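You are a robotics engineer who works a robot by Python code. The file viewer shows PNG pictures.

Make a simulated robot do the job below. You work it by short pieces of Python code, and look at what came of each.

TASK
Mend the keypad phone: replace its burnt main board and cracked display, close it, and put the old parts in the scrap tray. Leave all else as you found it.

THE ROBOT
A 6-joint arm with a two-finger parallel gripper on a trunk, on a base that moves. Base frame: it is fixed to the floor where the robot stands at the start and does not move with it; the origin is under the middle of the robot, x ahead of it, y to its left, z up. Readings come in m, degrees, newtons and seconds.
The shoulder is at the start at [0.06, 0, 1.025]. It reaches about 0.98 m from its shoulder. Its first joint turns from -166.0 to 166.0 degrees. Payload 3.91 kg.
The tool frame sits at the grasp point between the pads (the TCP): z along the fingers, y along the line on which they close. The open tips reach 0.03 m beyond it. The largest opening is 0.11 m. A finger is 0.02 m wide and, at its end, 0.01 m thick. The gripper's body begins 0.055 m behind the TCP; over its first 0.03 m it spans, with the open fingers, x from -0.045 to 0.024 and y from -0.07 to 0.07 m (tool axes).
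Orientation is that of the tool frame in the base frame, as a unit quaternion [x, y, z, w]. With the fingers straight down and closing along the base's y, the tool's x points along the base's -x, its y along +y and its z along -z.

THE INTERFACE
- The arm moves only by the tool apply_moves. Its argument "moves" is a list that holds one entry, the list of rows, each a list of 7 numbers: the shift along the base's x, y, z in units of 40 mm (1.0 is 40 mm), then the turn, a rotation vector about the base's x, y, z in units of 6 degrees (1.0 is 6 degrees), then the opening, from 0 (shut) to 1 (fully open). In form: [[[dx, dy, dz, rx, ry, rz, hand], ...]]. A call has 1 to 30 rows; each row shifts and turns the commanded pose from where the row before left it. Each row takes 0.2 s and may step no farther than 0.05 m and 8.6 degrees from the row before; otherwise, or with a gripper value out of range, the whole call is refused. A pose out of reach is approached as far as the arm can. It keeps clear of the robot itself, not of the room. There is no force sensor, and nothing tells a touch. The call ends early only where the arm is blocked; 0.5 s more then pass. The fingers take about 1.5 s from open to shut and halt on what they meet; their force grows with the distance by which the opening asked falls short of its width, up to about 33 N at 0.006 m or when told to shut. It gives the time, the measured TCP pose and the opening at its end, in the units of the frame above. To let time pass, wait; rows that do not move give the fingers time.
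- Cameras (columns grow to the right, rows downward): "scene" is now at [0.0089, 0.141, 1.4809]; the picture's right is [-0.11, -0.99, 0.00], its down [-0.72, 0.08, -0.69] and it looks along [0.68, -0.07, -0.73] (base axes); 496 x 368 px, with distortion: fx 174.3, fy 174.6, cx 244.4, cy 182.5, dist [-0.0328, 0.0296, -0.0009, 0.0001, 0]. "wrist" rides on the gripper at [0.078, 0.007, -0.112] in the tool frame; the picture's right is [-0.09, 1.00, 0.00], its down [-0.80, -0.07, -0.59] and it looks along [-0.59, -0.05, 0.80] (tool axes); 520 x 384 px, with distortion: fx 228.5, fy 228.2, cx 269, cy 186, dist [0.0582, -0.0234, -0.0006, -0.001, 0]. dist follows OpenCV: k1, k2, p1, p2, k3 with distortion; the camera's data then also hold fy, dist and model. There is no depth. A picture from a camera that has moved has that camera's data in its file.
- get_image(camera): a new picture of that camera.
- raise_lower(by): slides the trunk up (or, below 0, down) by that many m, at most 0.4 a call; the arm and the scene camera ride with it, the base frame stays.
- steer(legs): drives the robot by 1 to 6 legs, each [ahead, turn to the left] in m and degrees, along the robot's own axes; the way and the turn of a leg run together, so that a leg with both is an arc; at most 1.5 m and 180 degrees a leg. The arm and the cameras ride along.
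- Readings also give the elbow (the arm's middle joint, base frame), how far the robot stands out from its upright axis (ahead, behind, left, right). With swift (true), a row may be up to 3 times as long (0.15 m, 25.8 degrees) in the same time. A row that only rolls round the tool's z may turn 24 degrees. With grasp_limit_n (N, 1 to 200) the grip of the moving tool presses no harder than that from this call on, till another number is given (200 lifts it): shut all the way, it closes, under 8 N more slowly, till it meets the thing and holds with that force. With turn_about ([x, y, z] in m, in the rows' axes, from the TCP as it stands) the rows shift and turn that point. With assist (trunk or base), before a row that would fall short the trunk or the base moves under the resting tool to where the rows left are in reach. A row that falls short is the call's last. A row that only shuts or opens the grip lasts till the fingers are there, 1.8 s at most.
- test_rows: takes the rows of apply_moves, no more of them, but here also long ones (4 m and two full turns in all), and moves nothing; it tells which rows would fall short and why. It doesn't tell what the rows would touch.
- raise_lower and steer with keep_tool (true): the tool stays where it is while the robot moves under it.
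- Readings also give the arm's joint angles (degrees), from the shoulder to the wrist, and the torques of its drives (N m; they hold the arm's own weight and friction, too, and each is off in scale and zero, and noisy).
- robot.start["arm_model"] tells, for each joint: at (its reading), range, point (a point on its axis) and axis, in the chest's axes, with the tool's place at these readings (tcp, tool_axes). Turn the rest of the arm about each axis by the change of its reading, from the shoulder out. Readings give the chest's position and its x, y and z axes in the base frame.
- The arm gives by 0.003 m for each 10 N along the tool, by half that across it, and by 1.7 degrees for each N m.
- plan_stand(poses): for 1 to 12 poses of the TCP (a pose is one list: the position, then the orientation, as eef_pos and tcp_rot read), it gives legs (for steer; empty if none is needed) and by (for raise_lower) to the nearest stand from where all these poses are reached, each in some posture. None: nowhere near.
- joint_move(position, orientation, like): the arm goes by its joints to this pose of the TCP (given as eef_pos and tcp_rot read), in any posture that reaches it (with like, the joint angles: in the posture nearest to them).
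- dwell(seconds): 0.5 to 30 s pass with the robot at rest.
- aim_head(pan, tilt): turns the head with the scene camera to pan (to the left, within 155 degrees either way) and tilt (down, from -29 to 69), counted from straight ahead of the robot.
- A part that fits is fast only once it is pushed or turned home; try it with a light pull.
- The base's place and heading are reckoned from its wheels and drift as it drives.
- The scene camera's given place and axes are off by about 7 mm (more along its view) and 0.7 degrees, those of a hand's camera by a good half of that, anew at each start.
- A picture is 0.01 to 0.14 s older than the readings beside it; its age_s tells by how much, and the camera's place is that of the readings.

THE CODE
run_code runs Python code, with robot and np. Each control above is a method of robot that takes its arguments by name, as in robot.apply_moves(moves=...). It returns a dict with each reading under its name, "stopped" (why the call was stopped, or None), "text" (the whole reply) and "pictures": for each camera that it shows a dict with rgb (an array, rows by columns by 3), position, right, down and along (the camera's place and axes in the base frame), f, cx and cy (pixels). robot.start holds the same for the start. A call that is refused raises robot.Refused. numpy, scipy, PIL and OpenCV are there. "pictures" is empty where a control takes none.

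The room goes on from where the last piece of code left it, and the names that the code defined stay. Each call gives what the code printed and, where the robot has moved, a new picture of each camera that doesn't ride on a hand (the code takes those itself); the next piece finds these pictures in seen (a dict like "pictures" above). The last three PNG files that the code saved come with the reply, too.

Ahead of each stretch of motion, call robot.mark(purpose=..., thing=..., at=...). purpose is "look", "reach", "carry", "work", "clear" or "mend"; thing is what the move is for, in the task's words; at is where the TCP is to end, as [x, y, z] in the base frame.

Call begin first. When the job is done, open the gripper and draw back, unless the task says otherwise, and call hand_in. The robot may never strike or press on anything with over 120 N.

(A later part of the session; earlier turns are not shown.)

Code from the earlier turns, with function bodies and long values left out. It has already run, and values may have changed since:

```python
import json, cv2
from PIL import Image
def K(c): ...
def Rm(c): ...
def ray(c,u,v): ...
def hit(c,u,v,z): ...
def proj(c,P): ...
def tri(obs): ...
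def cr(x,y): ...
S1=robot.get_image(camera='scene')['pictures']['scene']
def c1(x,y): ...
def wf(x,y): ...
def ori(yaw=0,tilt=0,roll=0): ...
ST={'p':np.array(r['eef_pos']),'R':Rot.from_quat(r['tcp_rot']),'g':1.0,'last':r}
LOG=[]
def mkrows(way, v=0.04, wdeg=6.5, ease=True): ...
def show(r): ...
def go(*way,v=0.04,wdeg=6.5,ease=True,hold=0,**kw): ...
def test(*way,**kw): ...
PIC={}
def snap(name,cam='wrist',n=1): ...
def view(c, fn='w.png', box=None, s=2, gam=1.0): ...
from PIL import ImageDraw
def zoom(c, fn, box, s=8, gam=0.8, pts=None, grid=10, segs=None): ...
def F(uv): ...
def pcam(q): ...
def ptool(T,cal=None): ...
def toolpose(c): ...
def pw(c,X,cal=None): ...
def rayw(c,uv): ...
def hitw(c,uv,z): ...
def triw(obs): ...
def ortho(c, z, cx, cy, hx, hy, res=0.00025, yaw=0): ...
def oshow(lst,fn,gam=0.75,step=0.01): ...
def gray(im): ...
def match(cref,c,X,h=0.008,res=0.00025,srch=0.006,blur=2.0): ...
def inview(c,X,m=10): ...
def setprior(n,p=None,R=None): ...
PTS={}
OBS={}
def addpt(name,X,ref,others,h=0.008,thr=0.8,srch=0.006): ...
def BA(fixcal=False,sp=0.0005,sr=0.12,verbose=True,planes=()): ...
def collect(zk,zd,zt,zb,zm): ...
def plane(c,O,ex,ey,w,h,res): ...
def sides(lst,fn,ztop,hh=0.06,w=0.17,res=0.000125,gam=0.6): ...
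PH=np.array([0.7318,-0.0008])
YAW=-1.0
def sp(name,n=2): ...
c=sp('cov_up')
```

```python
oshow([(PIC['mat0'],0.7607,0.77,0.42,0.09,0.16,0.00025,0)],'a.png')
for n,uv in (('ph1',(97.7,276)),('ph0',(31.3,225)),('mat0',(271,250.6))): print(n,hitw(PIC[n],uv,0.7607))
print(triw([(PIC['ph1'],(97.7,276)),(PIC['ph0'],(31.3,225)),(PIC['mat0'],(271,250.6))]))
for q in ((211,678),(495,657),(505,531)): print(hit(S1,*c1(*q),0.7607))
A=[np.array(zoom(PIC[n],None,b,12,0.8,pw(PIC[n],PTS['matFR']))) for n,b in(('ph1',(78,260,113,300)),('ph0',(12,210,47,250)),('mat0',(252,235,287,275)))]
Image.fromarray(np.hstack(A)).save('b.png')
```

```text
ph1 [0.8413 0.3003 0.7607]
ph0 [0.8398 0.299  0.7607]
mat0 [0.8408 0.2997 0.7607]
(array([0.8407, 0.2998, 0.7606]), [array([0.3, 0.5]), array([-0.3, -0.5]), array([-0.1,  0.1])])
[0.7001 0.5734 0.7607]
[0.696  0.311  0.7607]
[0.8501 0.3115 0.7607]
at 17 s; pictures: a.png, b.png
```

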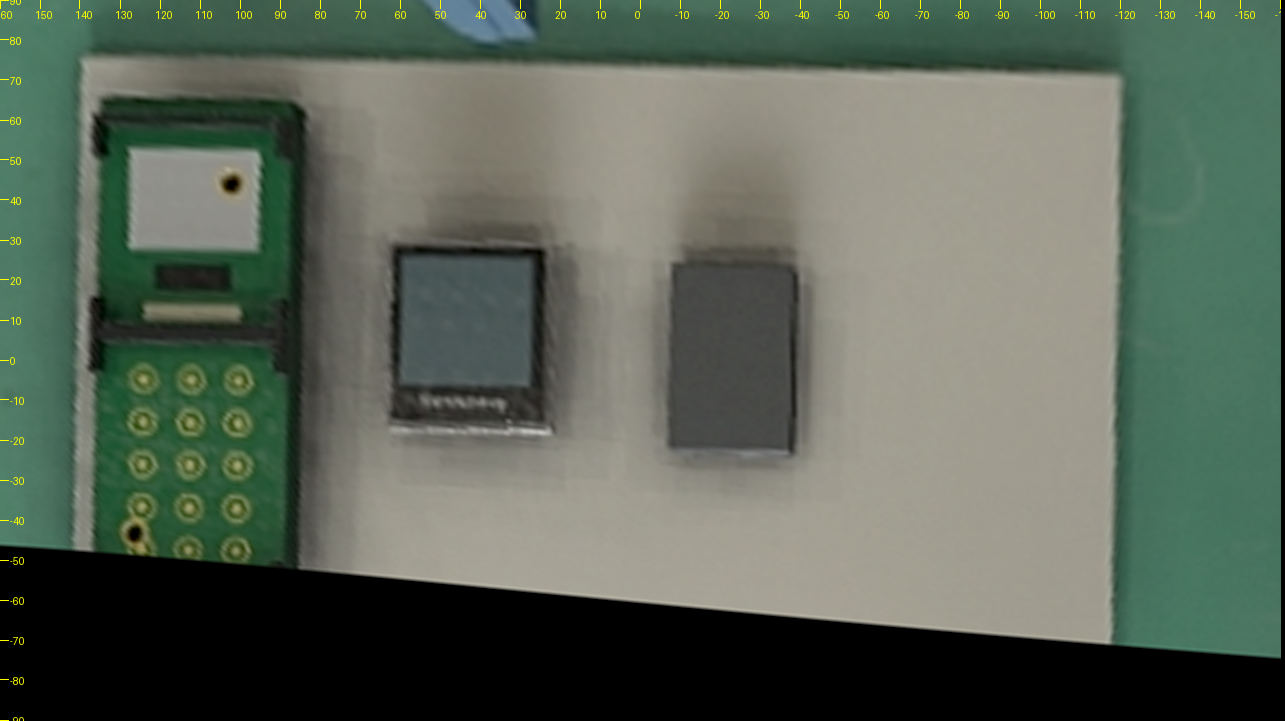

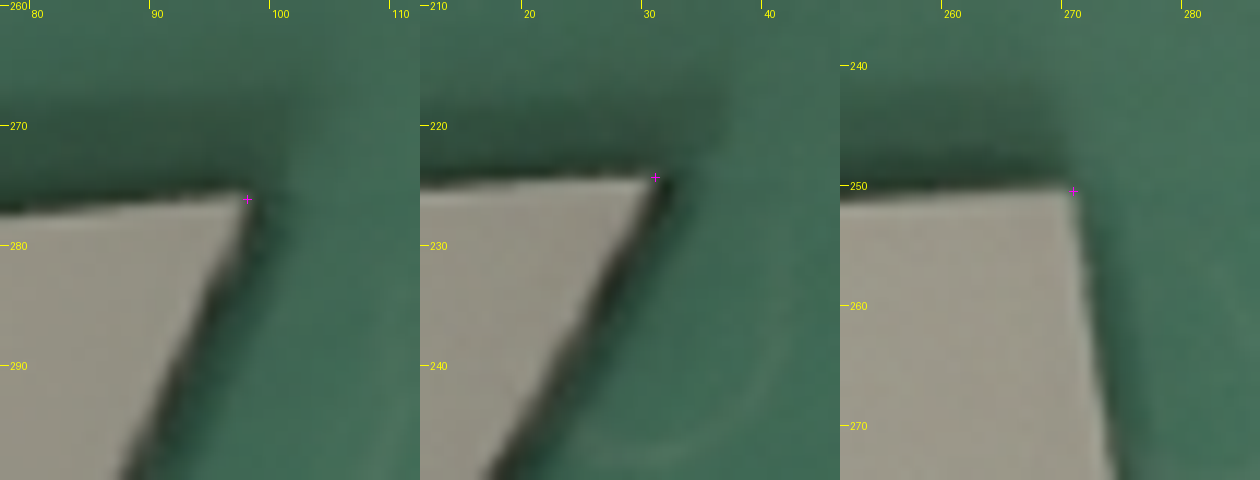

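```python
CM=np.array([0.766,0.331])
robot.mark(purpose='carry',thing='front cover of the keypad phone',at=[*CM,0.7935])
r=go(([0.733,0.005,0.862],),([0.738,0.05,0.872],),([0.762,0.29,0.86],),([*CM,0.835],),([*CM,0.812],))
c=sp('cov_m1');view(c,'w.png',(0,160,400,384),3,0.8)
```

```text
t 19.6 pos [0.7675, 0.3318, 0.8124] err mm [1.5 0.8 0.4] rot err [0.   0.11 0.08] w 0.0512 stop None tq [1.04, -19.03, -0.44, -3.4, -0.15, 0.07, -0.25]
at 20 s; pictures: scene, w.png
```

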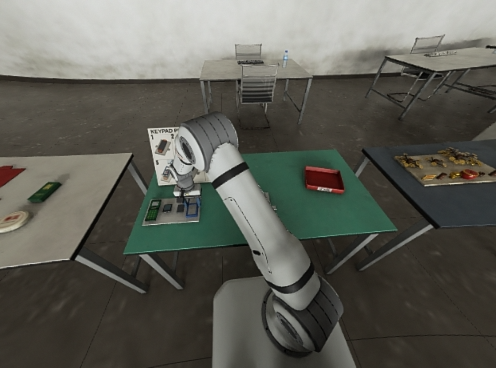

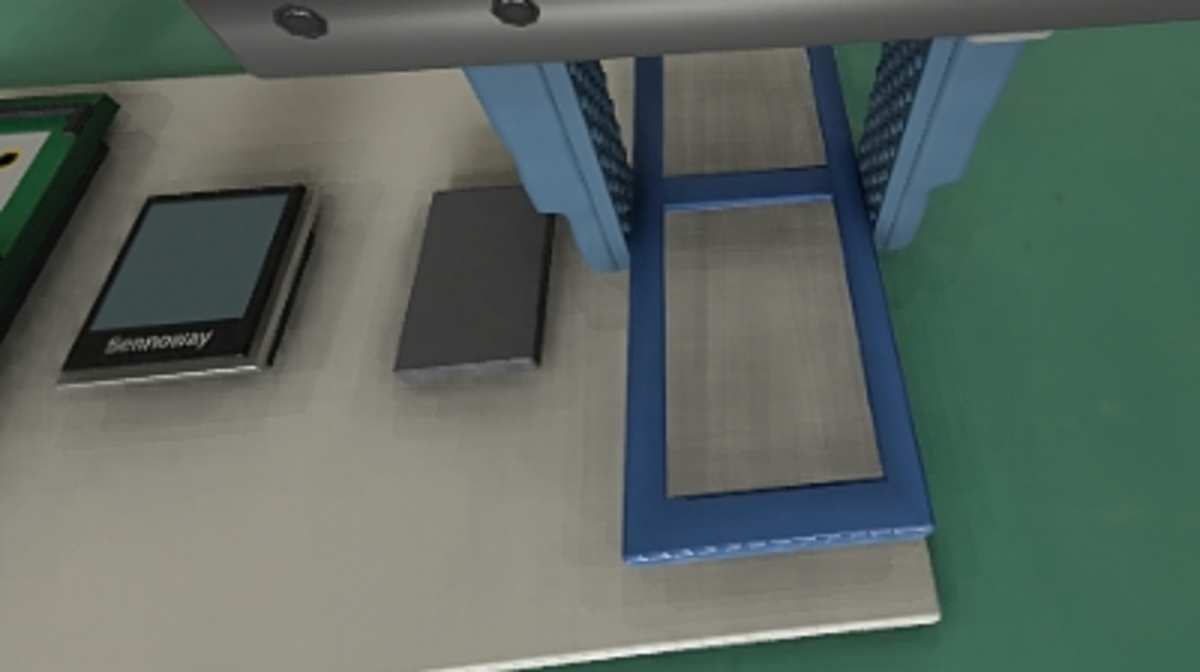

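```python
r=go(([*CM,0.797],),([*CM,0.7940],),v=0.006)
c=sp('cov_m2');view(c,'w.png',(0,160,400,384),3,0.8)
print(c['P0'],c['pcam'])
```

```text
t 21.0 pos [0.7668, 0.3317, 0.7951] err mm [0.8 0.7 1.1] rot err [0.   0.11 0.08] w 0.0512 stop None tq [0.52, -18.33, -0.45, -3.53, -0.02, 0.11, -0.28]
[0.7664 0.3314 0.7946] [0.7665 0.3316 0.7946]
at 21 s; pictures: scene, w.png
```

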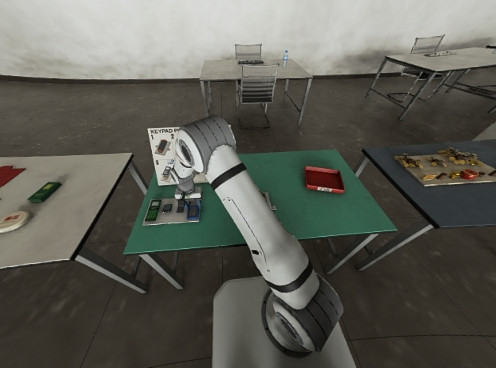

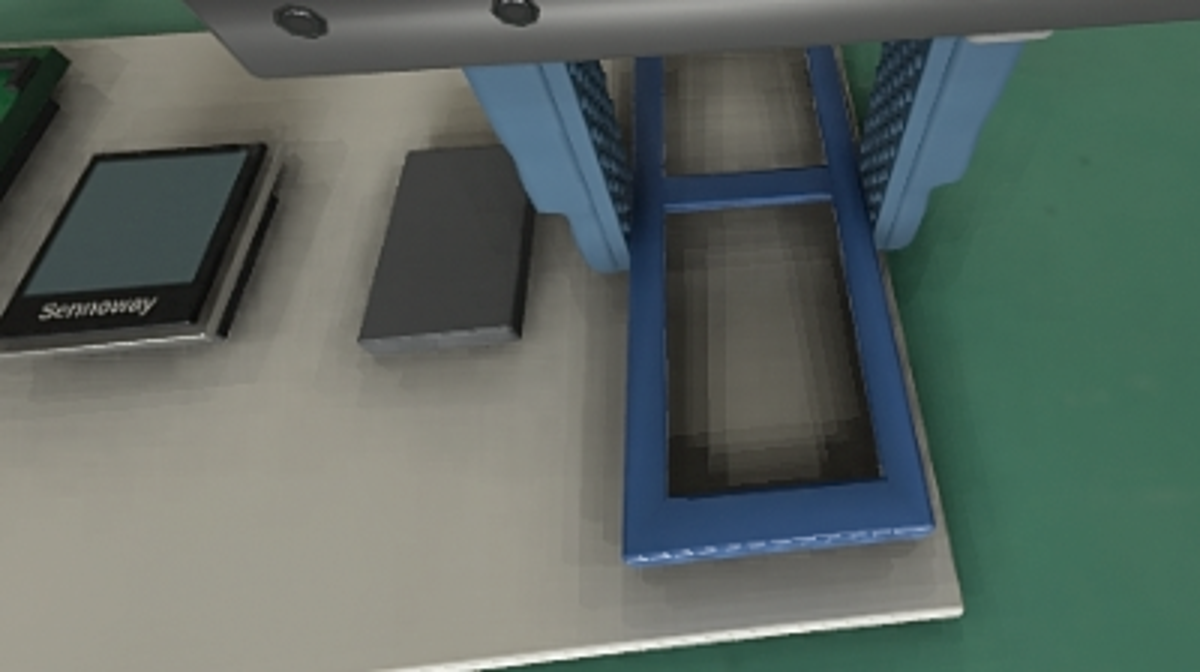

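```python
r=go(([*CM,0.7928],),v=0.006)
c=sp('cov_m3');COVM=ST['p'].copy()
robot.mark(purpose='clear',thing='front cover of the keypad phone',at=[*CM,0.835])
r=go((None,None,0.56))
c=sp('cov_m4')
A=[np.array(zoom(PIC[n],None,(180,165,330,375),4,0.7)) for n in('cov_m3','cov_m4')]
Image.fromarray(np.hstack(A)).save('w.png')
```

```text
t 21.6 pos [0.7668, 0.3317, 0.7951] err mm [0.8 0.7 2.3] rot err [0.   0.   0.08] w 0.0512 stop None tq [0.51, -17.29, -0.56, -3.07, -0.11, -0.05, -0.25]
t 22.4 pos [0.7669, 0.3318, 0.7951] err mm [0.9 0.8 2.3] rot err [0.   0.   0.08] w 0.0614 stop None tq [0.58, -17.49, -0.64, -2.77, -0.05, 0.0, -0.28]
at 22 s; pictures: scene, w.png
```

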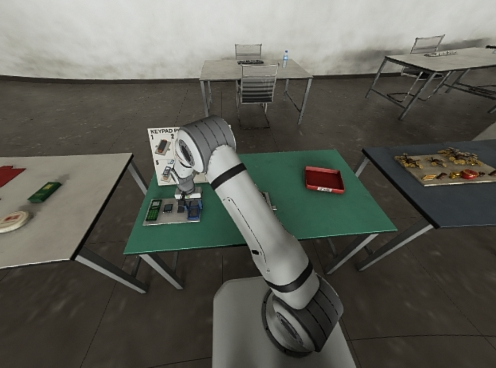

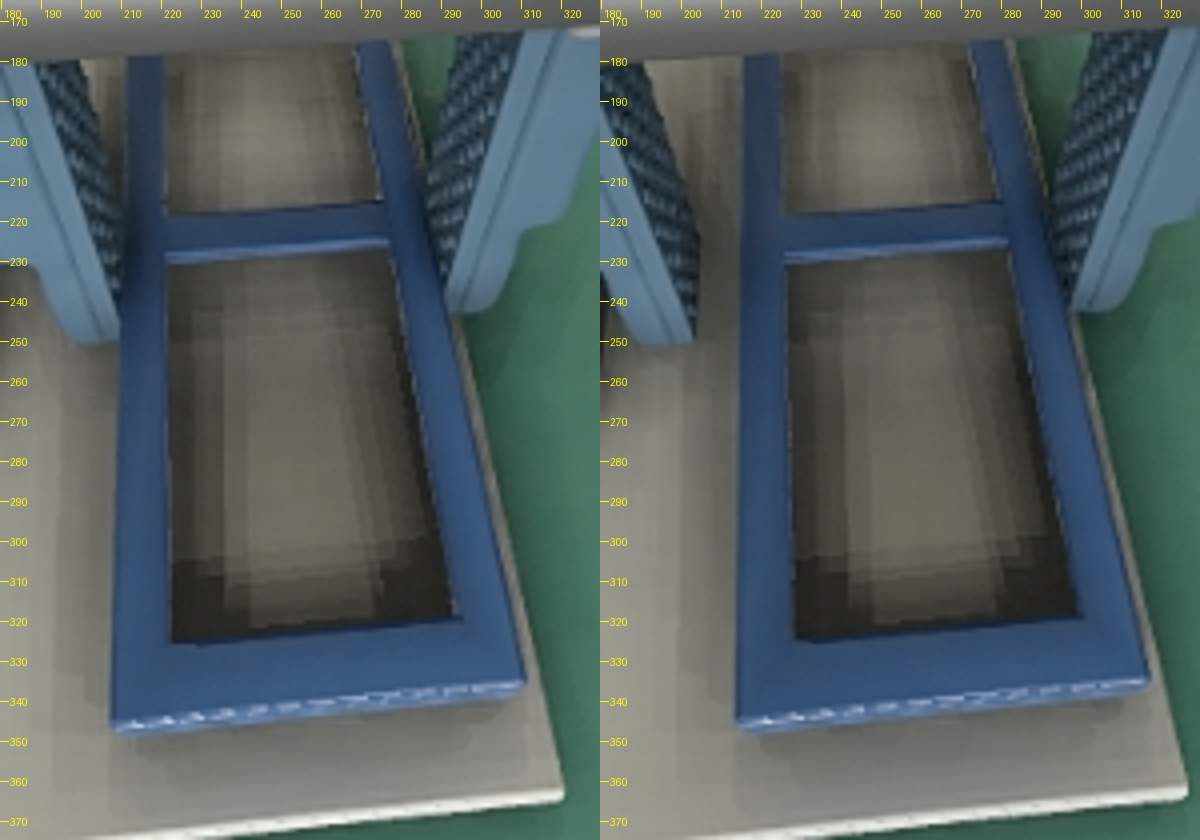

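```python
def enh(c,box,s=3):
    im=c['rgb'][::-1,::-1][box[1]:box[3],box[0]:box[2]].astype(float).mean(2)
    im=cv2.GaussianBlur(im,(0,0),0.8)-cv2.GaussianBlur(im,(0,0),6)
    return cv2.resize(np.clip(128+im*20,0,255).astype(np.uint8),None,fx=s,fy=s,interpolation=cv2.INTER_CUBIC)
Image.fromarray(np.hstack([enh(PIC[n],(320,165,520,384)) for n in('cov_m3','cov_m4')])).save('a.png')
A=[np.array(zoom(PIC[n],None,(0,130,520,384),2,0.8,grid=20)) for n in('cov_m3','cov_m4')]
Image.fromarray(np.vstack(A)).save('w.png')
for n in('cov_m1','cov_m2','cov_m3','cov_m4'): print(n,PIC[n]['position'],PIC[n]['along'])
print(LOG[-2]);print(LOG[-1])
```

```text
cov_m1 [0.6891 0.3393 0.9247] [ 0.5901 -0.0632 -0.8049]
cov_m2 [0.6891 0.3393 0.9063] [ 0.5917 -0.0629 -0.8037]
cov_m3 [0.689  0.3394 0.9062] [ 0.592  -0.063  -0.8035]
cov_m4 [0.689  0.3394 0.9062] [ 0.5923 -0.063  -0.8033]
time_s: 21.6
eef_pos: [0.7668, 0.3317, 0.7951]
tcp_rot: [0.008, 1.0, 0.0, 0.0]
width: 0.0512
joint angles: [-35.0, 47.4, 0.0, 94.6, 0.0, 37.9, 36.0]
joint torques: [0.51, -17.29, -0.56, -3.07, -0.11, -0.05, -0.25]
elbow: [0.5555, 0.1838, 1.2669]
joints allow a turn about the tool's z of: [130.0, -200.0]
trunk travel left (down, up): [-0.45, 0.16]
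robot x, y, heading: [0.2287, 0.0025, -0.0]
stands out: [0.593, 0.26, 0.389, 0.263]
chest position: [0.2347, 0.0009, 1.0257]
chest axes: [[1.0, -0.0002, 0.0], [0.0002, 1.0, 0.0], [0.0, 0.0, 1.0]]
head pan, tilt: [-6.0, 46.5]
time_s: 22.4
eef_pos: [0.7669, 0.3318, 0.7951]
tcp_rot: [0.008, 1.0, 0.0, 0.0]
width: 0.0614
joint angles: [-35.0, 47.5, 0.0, 94.6, 0.0, 37.9, 36.0]
joint torques: [0.58, -17.49, -0.64, -2.77, -0.05, 0.0, -0.28]
elbow: [0.5555, 0.1838, 1.2669]
joints allow a turn about the tool's z of: [130.0, -200.0]
trunk travel left (down, up): [-0.45, 0.16]
robot x, y, heading: [0.2287, 0.0025, -0.0]
stands out: [0.593, 0.26, 0.389, 0.263]
chest position: [0.2347, 0.0008, 1.0257]
chest axes: [[1.0, -0.0001, 0.0001], [0.0001, 1.0, 0.0001], [-0.0001, -0.0001, 1.0]]
head pan, tilt: [-6.0, 46.5]
at 22 s; pictures: a.png, w.png
```

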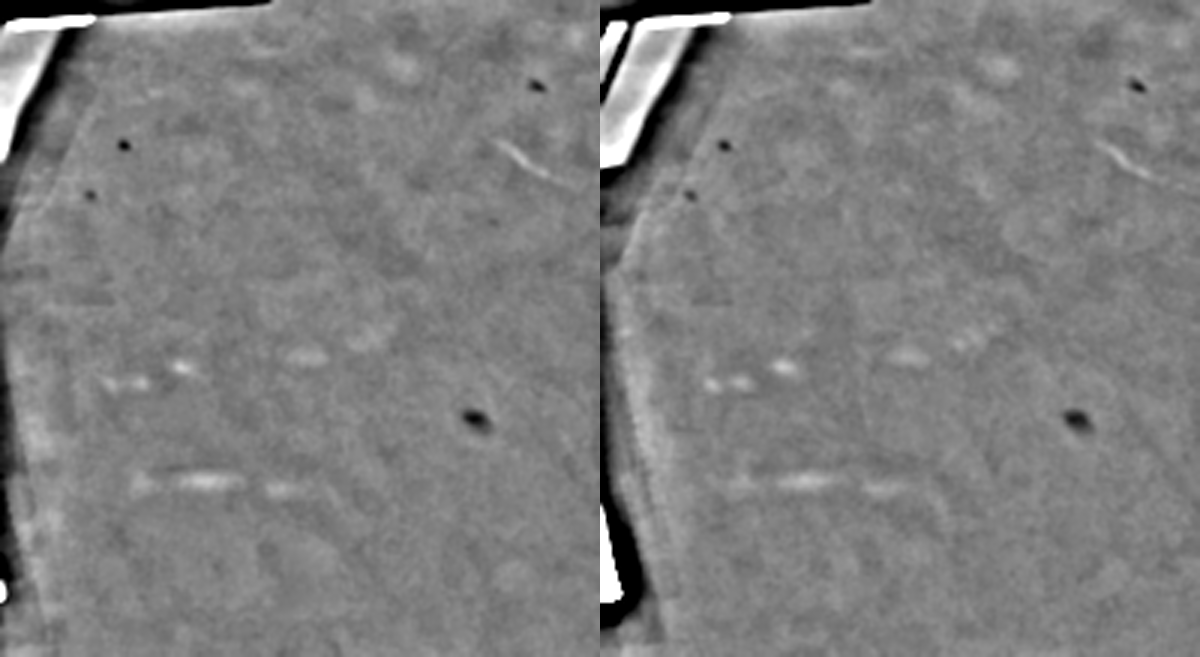

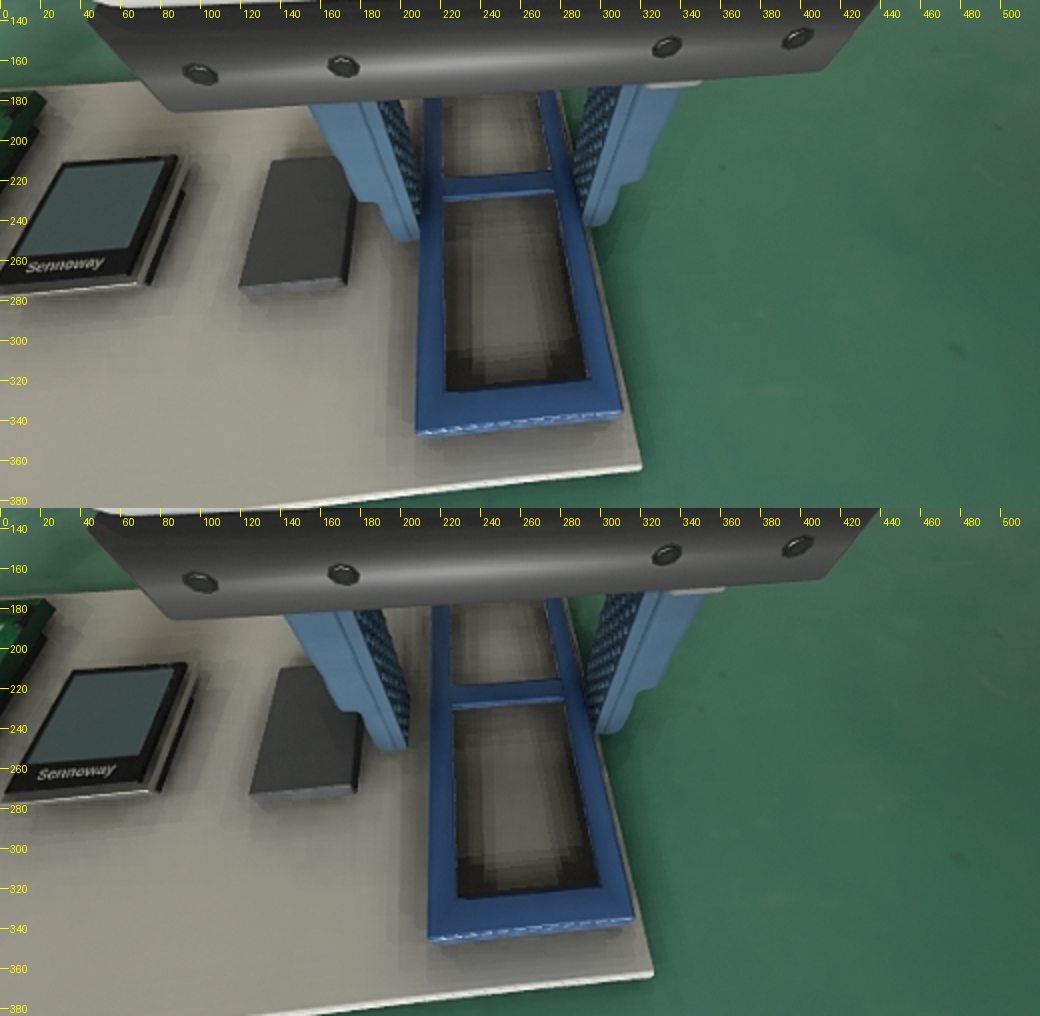

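```python
A=[np.array(zoom(PIC[n],None,(270,230,340,375),7,1.0)) for n in('cov_m2','cov_m4')]
Image.fromarray(np.hstack(A)).save('w.png')
def dspot(c,uv,r=4):
    g=c['rgb'][::-1,::-1].astype(float).mean(2);g=cv2.GaussianBlur(g,(0,0),0.8)-cv2.GaussianBlur(g,(0,0),5)
    u,v=int(round(uv[0])),int(round(uv[1]));s=g[v-r:v+r+1,u-r:u+r+1];i,j=np.unravel_index(s.argmin(),s.shape);i+=v-r;j+=u-r
    s=np.clip(-g[i-2:i+3,j-2:j+3]+g[i,j]*0.4,0,None);yy,xx=np.mgrid[-2:3,-2:3]
    return np.array([j+(s*xx).sum()/s.sum(),i+(s*yy).sum()/s.sum()]),g[i,j]
for k,uv in enumerate([(361,213),(478,304.6),(498.7,193.3),(350,230)]):
    u0,_=dspot(PIC['cov_m2'],uv);X=hitw(PIC['cov_m2'],u0,0.757);o=[]
    for n in('cov_m2','cov_m1','mat0','ph1','ph0'):
        if inview(PIC[n],X,8):
            u,sc=dspot(PIC[n],pw(PIC[n],X)[0]);print('  ',n,u,round(sc,1))
            if sc<-1.8:o.append((PIC[n],u))
    print(k,triw(o))
oshow([(PIC[n],0.7607,0.765,0.37,0.09,0.075,0.00033,0) for n in('mat0','cov_m1','cov_m2')],'a.png')
```

```text
cov_m2 [361.0233 213.2631] -5.4
   cov_m1 [352.4328 225.5516] -4.8
   mat0 [321.8923 294.0271] -4.3
   ph1 [132.7492 328.7   ] -5.2
   ph0 [ 56.178  264.4152] -3.6
0 (array([0.7789, 0.2445, 0.7571]), [array([-0.5, -0.2]), array([-0.2, -0.7]), array([0.3, 0.3]), array([0. , 0.4]), array([-0. ,  0.1])])
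   cov_m2 [477.9957 304.1886] -5.3
   cov_m1 [456.844  311.7928] -5.1
   mat0 [380.4884 358.5879] -5.8
   ph0 [ 70.6356 320.123 ] -4.8
1 (array([0.711 , 0.2023, 0.7572]), [array([-0.6, -0. ]), array([-0.8, -1. ]), array([0.6, 0.5]), array([-0.2,  0.2])])
   cov_m2 [498.8113 193.447 ] -5.0
   cov_m1 [480.716  206.7498] -5.2
   mat0 [407.7497 281.3231] -4.5
   ph1 [244.889  307.4893] -4.9
   ph0 [146.5131 251.6547] -2.7
2 (array([0.7853, 0.1325, 0.7588]), [array([-0.2, -0.3]), array([-0.1, -0.6]), array([0.6, 0.6]), array([-1. ,  0.6]), array([ 0.7, -0.4])])
   cov_m2 [349.7589 229.8384] -3.7
   cov_m1 [342.0108 241.6729] -4.1
   mat0 [314.06   306.4388] -3.7
   ph1 [113.8203 345.4472] -3.4
   ph0 [ 40.2776 275.7124] -2.2
3 (array([0.7659, 0.258 , 0.757 ]), [array([-0.4, -0.2]), array([-0.4, -1. ]), array([0.3, 0.3]), array([0.1, 0.7]), array([-0.1,  0.1])])
at 22 s; pictures: w.png, a.png
```

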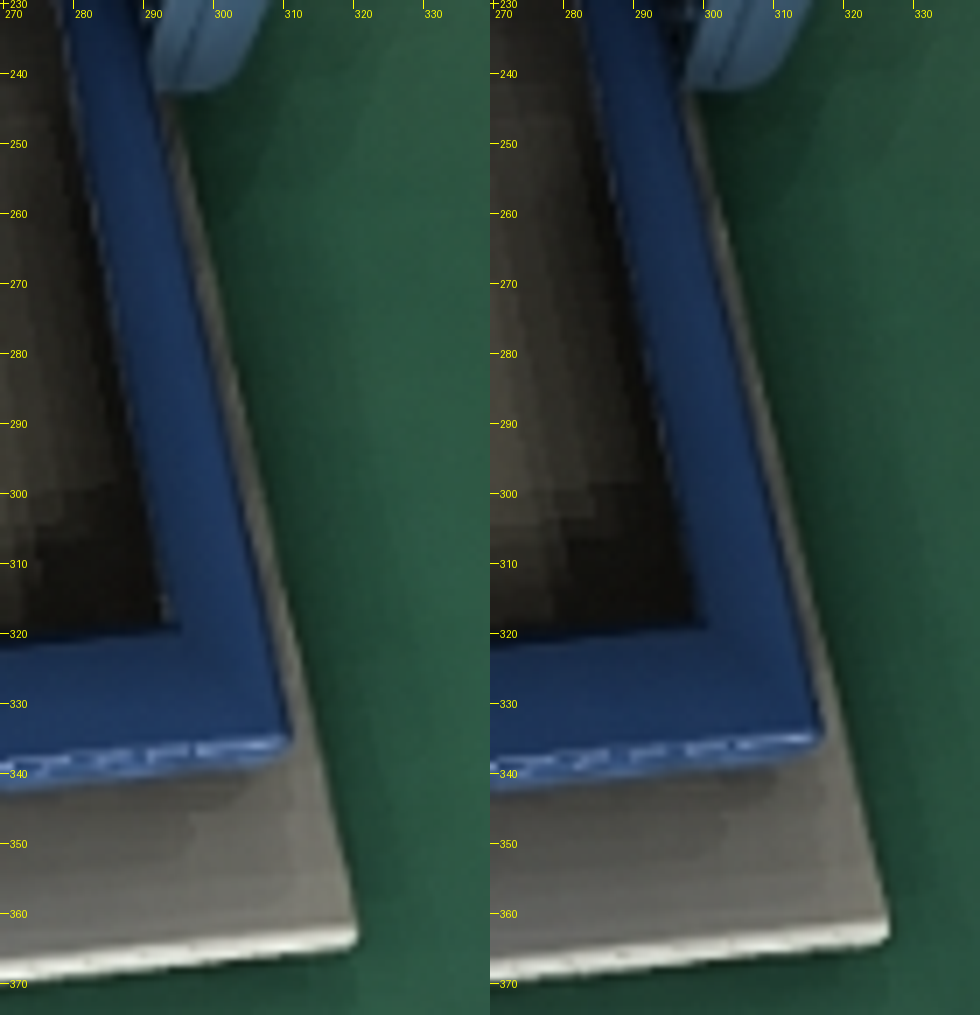

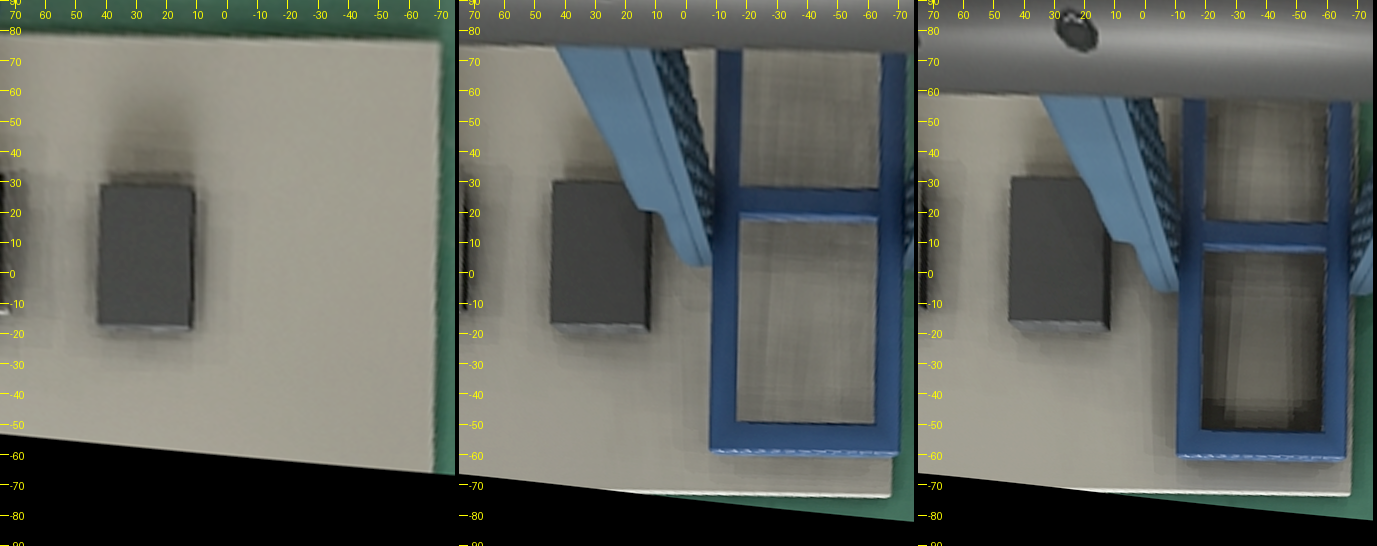

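```python
robot.mark(purpose='clear',thing='front cover of the keypad phone',at=[*CM,0.835])
r=go(([*CM,0.805],),([CM[0],CM[1]-0.001,0.835],),v=0.02)
c=sp('cov_m5');view(c,'a.png',(0,160,400,384),3,0.8)
robot.mark(purpose='reach',thing='keypad of the phone',at=[0.725,-0.0005,0.862])
r=go(([0.76,0.29,0.868],),([0.735,0.09,0.872],None,0.55))
c=sp('op1',3);view(c,'b.png',(260,160,520,384),4,0.7)
r=go(([0.725,-0.0005,0.862],None,0.5))
c=sp('op2',3);view(c,'w.png',(170,170,330,384),5,0.7)
```

```text
t 23.7 pos [0.7667, 0.3297, 0.8354] err mm [ 0.7 -0.3  0.4] rot err [0.   0.   0.08] w 0.0615 stop None tq [0.57, -18.34, -0.33, -3.55, 0.0, 0.27, -0.29]
t 25.7 pos [0.7339, 0.089, 0.8729] err mm [-1.1 -1.   0.9] rot err [ 0.11 -0.    0.08] w 0.0615 stop None tq [-0.11, -13.39, -0.47, -3.3, -0.07, 0.28, -0.24]
t 27.4 pos [0.7263, -0.0007, 0.8618] err mm [ 1.3 -0.2 -0.2] rot err [-0.23  0.12 -0.03] w 0.0595 stop None tq [0.75, -13.61, -0.38, -2.77, -0.11, 0.06, -0.22]
at 27 s; pictures: scene, a.png, b.png, w.png
```

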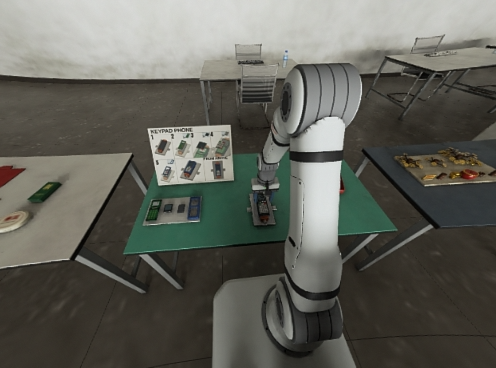

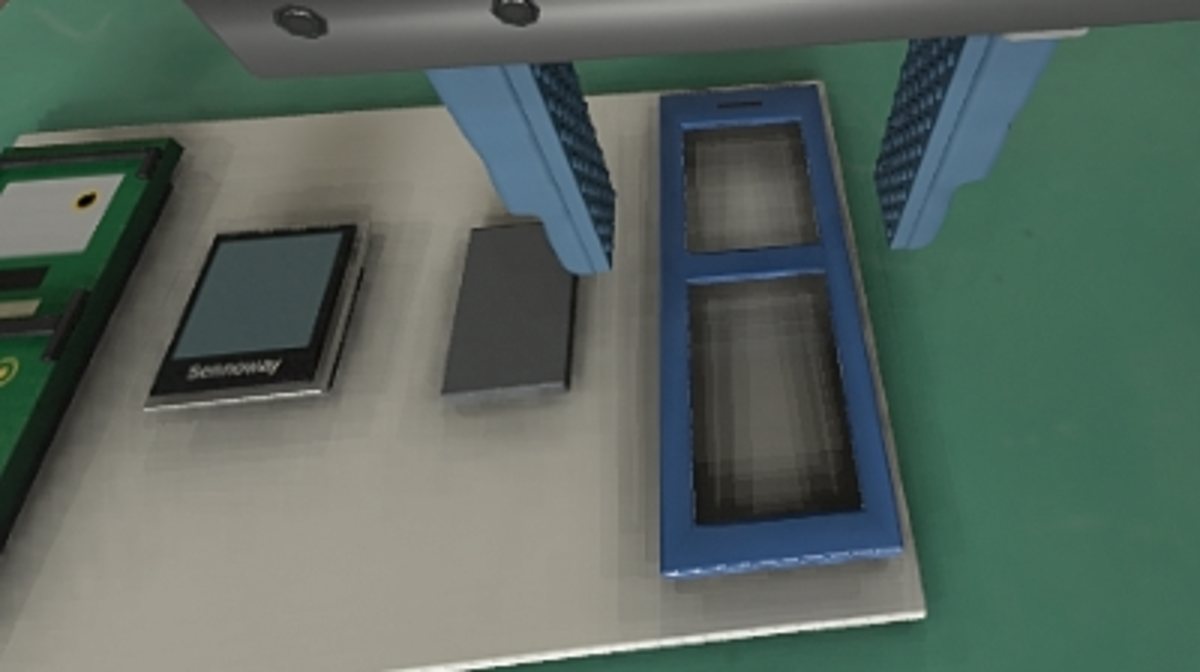

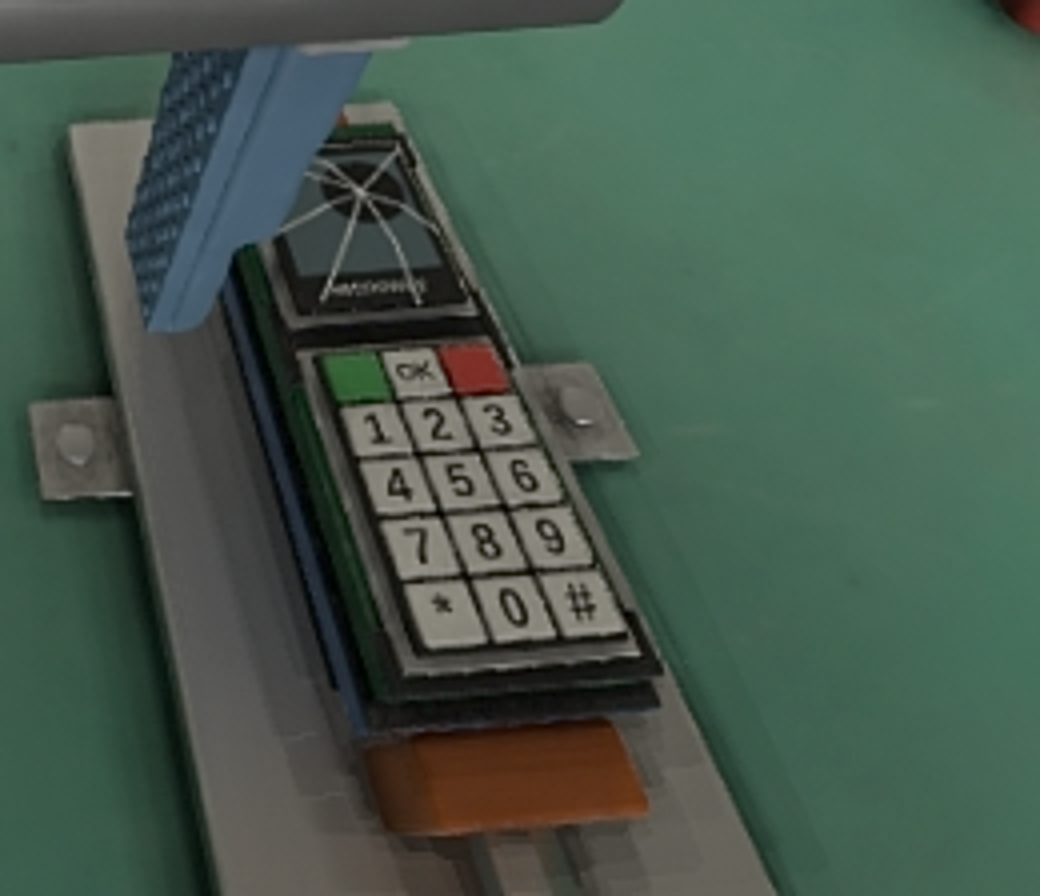

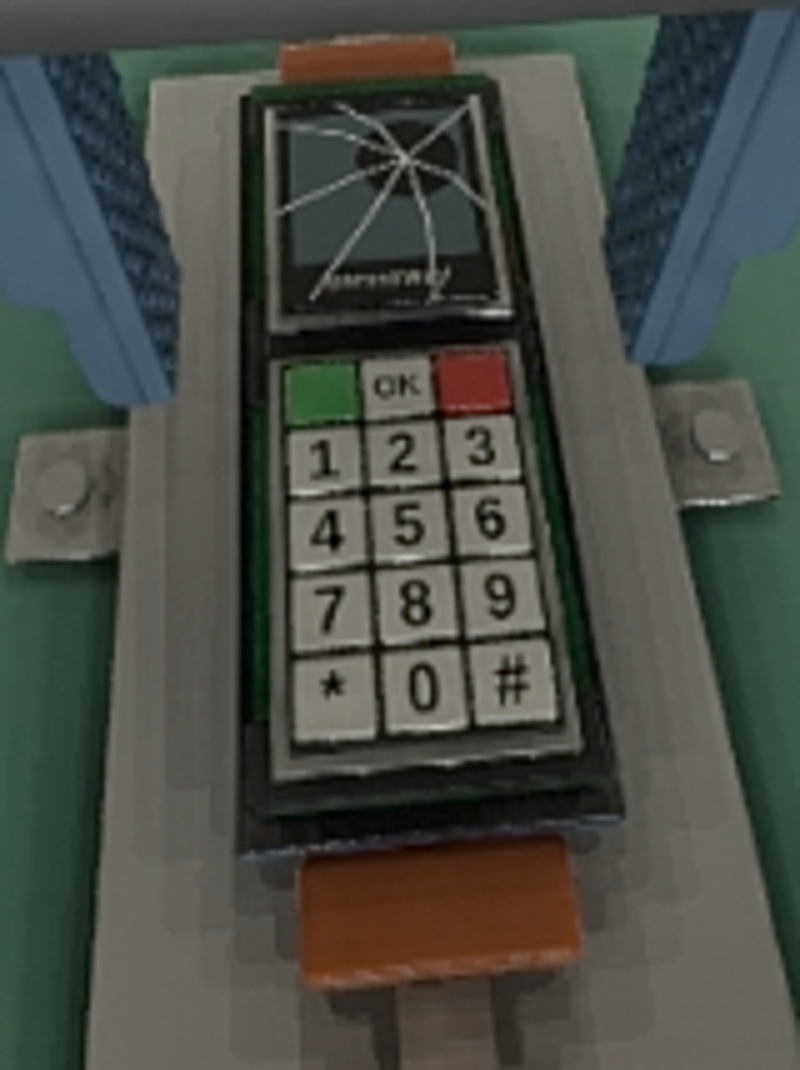

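```python
def addobs(n,keys,ref='ph2',thr=0.8,srch=0.004,hs={'key':0.007,'dsp':0.005,'bol':0.011}):
    for k in keys:
        if inview(PIC[n],PTS[k]):
            uv,sc=match(PIC[ref],PIC[n],PTS[k],hs.get(k[:3],0.007),srch=srch)
            if sc>thr: OBS[k][n]=uv
            else: print('no match',n,k,round(sc,2))
KEYS=[k for k in PTS if k[:3] in('key','dsp','bol')]
for n in('op1','op2','cov_pre','cov_grip'): addobs(n,KEYS)
for k,uv in enumerate([(361,213),(478,304.6),(498.7,193.3),(350,230)]):
    u0,_=dspot(PIC['cov_m2'],uv);X=hitw(PIC['cov_m2'],u0,0.757);o={}
    for n in('cov_m2','cov_m1','mat0','ph1','ph0','cov_m5','op1','op2','ph2'):
        if inview(PIC[n],X,8):
            u,sc=dspot(PIC[n],pw(PIC[n],X)[0],3)
            if sc<-2.2 and np.linalg.norm(u-pw(PIC[n],X)[0])<2.5:o[n]=u
    PTS['tab%d'%k]=X;OBS['tab%d'%k]=o;print(k,list(o))
BA(planes=('key','tab'))
for k in PTS: print(k,PTS[k])
```

```text
no match op1 boltL 0.77
no match op1 boltR 0.71
0 ['cov_m2', 'cov_m1', 'mat0', 'ph1', 'ph0', 'cov_m5', 'op1']
1 ['cov_m2', 'cov_m1', 'mat0', 'ph0', 'cov_m5', 'op1', 'op2']
code21:8: RuntimeWarning: invalid value encountered in scalar divide
  return np.array([j+(s*xx).sum()/s.sum(),i+(s*yy).sum()/s.sum()]),g[i,j]
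2 ['cov_m2', 'cov_m1', 'mat0', 'ph1', 'cov_m5', 'op2', 'ph2']
3 ['cov_m2', 'cov_m1', 'mat0', 'ph1', 'cov_m5', 'op1']
mount dt mm [-3.7413 -0.9129 -0.5729] drot [-0.0336  0.0344 -0.163 ] finger [-0.4209 -0.1573] sd [0.3964 0.2489 0.769 ] [0.0729 0.1464 0.0644]
W1 12 dp [0.12 0.13 0.14] dr [ 0.04 -0.01 -0.04] rms 0.23
cov_grip 11 dp [-0.27 -0.13  0.06] dr [ 0.03  0.03 -0.01] rms 0.06
cov_m1 4 dp [ 0.63 -0.09 -0.02] dr [ 0.   -0.05 -0.04] rms 0.08
cov_m2 4 dp [0.   0.14 0.01] dr [ 0.04 -0.    0.02] rms 0.07
cov_m5 4 dp [-0.11  0.14 -0.06] dr [0.04 0.02 0.05] rms 0.07
cov_pre 11 dp [ 0.46  0.19 -0.13] dr [0.01 0.02 0.05] rms 0.06
mat0 5 dp [-0.08 -0.27  0.13] dr [-0.11  0.02 -0.03] rms 0.07
op1 13 dp [-0.3   0.14 -0.16] dr [ 0.03  0.02 -0.03] rms 0.06
op2 14 dp [-0.05  0.02 -0.03] dr [-0.04 -0.05  0.06] rms 0.18
ph0 16 dp [ 0.4  -0.06 -0.16] dr [-0.07 -0.02 -0.04] rms 0.24
ph1 11 dp [-0.76  0.22  0.18] dr [0.02 0.   0.01] rms 0.14
ph2 14 dp [-0.   -0.77  0.05] dr [ 0.01  0.01 -0.03] rms 0.09
key00 [0.7194 0.0051 0.8099]
key01 [ 0.7195 -0.0061  0.8099]
key10 [0.7092 0.0051 0.8099]
key11 [ 0.7091 -0.006   0.8099]
key20 [0.6984 0.0052 0.8099]
key21 [ 0.6984 -0.006   0.8099]
key30 [0.6881 0.0052 0.8099]
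key31 [ 0.6882 -0.0061  0.8099]
dsp0 [ 0.7679 -0.0055  0.8086]
dsp1 [ 0.7483 -0.0017  0.8088]
spk [ 0.7894 -0.0012  0.8084]
boltL [0.7328 0.0608 0.7606]
boltR [ 0.7309 -0.0632  0.7605]
matFR [0.8403 0.2994 0.7609]
tab0 [0.7787 0.2445 0.7571]
tab1 [0.711  0.2022 0.7572]
tab2 [0.786  0.1311 0.7572]
tab3 [0.7657 0.258  0.7572]
at 27 s; pictures: none, as the robot has not moved
```

```python
PH=np.array([0.7313,-0.0008])
oshow([(PIC['op2'],0.8099,*PH,0.072,0.032,0.00015,-1),(PIC['op2'],0.806,*PH,0.072,0.032,0.00015,-1),(PIC['op1'],0.806,*PH,0.072,0.042,0.00015,-1)],'w.png',gam=0.6)
zoom(PIC['op1'],'a.png',(320,230,440,365),9,0.55)
```

```text
at 27 s; pictures: w.png, a.png
```

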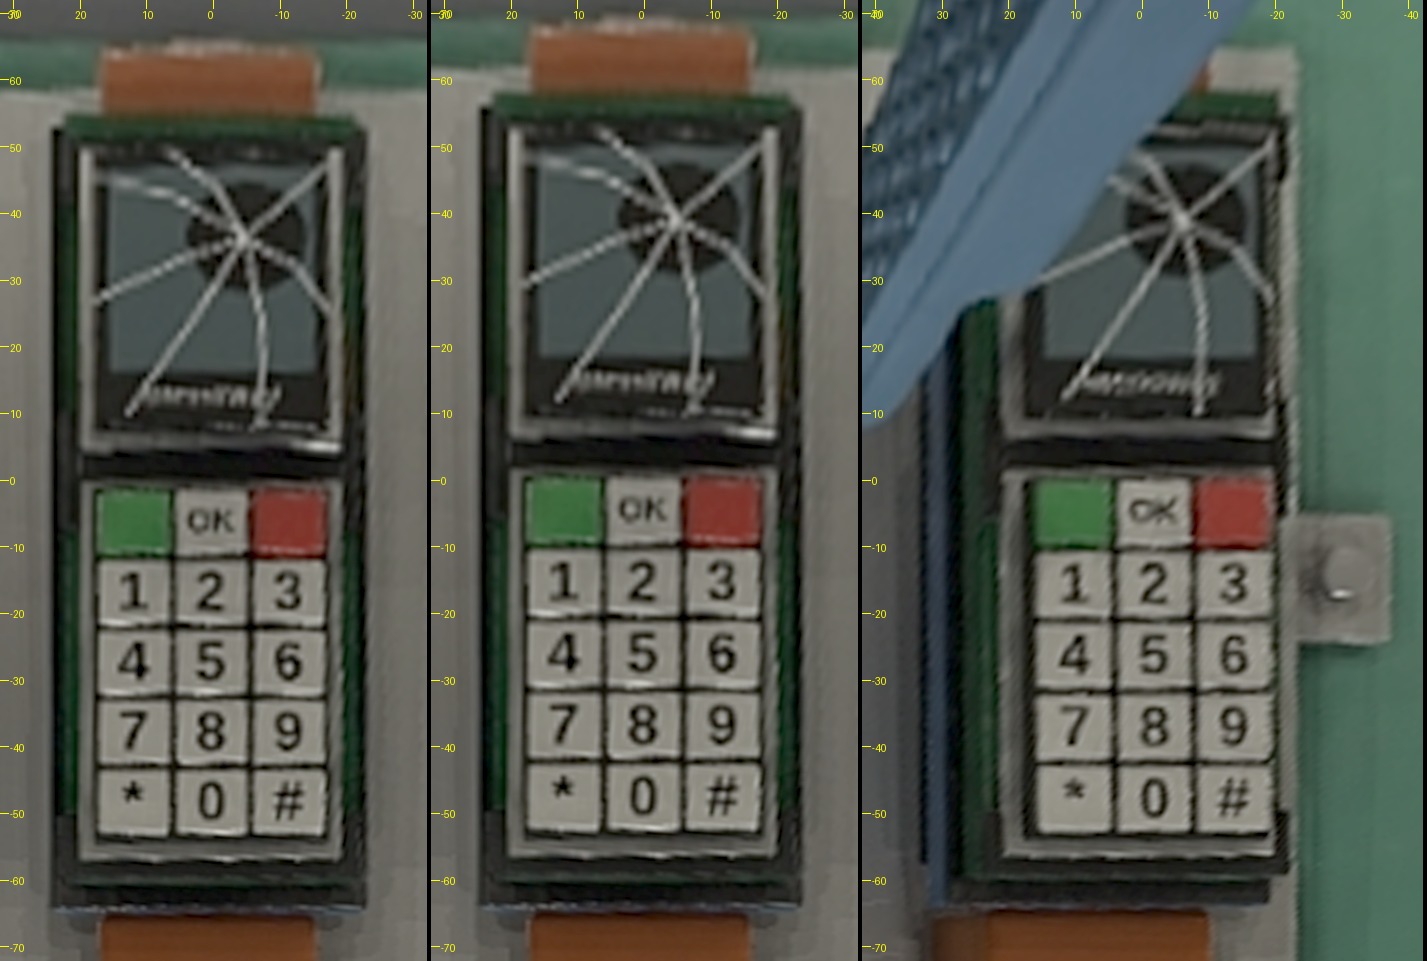

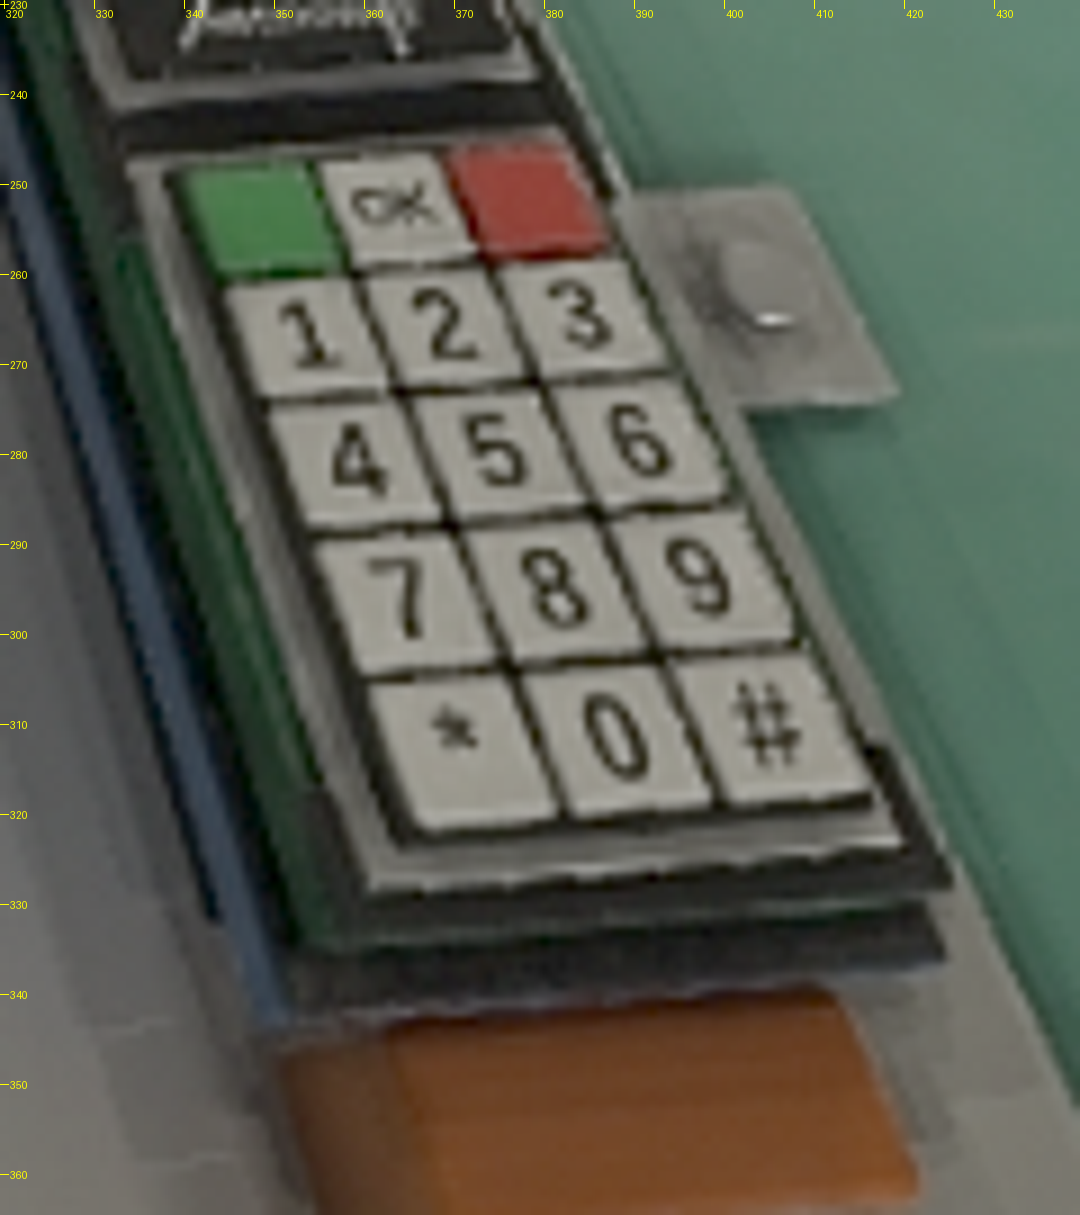

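```python
def strip(c,z,x0,x1,y0,y1,C=None,yaw=-1,res=0.00005):
    C=PH if C is None else C
    cs,sn=np.cos(np.radians(yaw)),np.sin(np.radians(yaw));a=np.linspace(x0,x1,120);b=np.arange(y0,y1,-res);A,B=np.meshgrid(a,b,indexing='ij')
    X=np.c_[C[0]+cs*A.ravel()-sn*B.ravel(),C[1]+sn*A.ravel()+cs*B.ravel(),np.full(A.size,z)]
    uv=pw(c,X).astype(np.float32)
    im=cv2.remap(np.ascontiguousarray(c['rgb'][::-1,::-1]).astype(np.float32),uv[:,0].reshape(A.shape),uv[:,1].reshape(A.shape),cv2.INTER_CUBIC)
    return b,im.mean(0)
def stripimg(lst,fn,gam=0.6):
    out=[]
    for b,m in lst:
        I=Image.fromarray(np.repeat((255*(np.clip(m,0,255)/255)**gam).astype(np.uint8)[None],230,0));d=ImageDraw.Draw(I);d.rectangle([0,70,len(b),230],fill='black')
        for k,col in enumerate(('red','lime','cyan')): d.line([(i,229-155*(max(m[i,k],0)/200)**gam) for i in range(len(b))],fill=col)
        for t in range(int(np.floor(b[0]*1000)),int(np.ceil(b[-1]*1000))-1,-1):
            x=(b[0]-t/1000)/(b[0]-b[1]);d.line([x,0,x,10],fill='yellow')
            if t%2==0:d.text((x-5,11),str(t),fill='yellow');d.line([x,70,x,230],fill=(50,50,50))
        out.append(np.array(I))
    Image.fromarray(np.vstack(out)).save(fn)
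stripimg([strip(PIC[n],0.806,-0.045,-0.012,0.036,-0.028) for n in('op2','op1')]+[strip(PIC[n],0.806,0.013,0.024,0.036,-0.028) for n in('op2','op1')],'a.png')
for n in('op1','op2'):print(rayw(PIC[n],(250,250))[0])
```

```text
[0.6607 0.0963 0.9847]
[0.6519 0.0067 0.9737]
at 27 s; pictures: a.png
```

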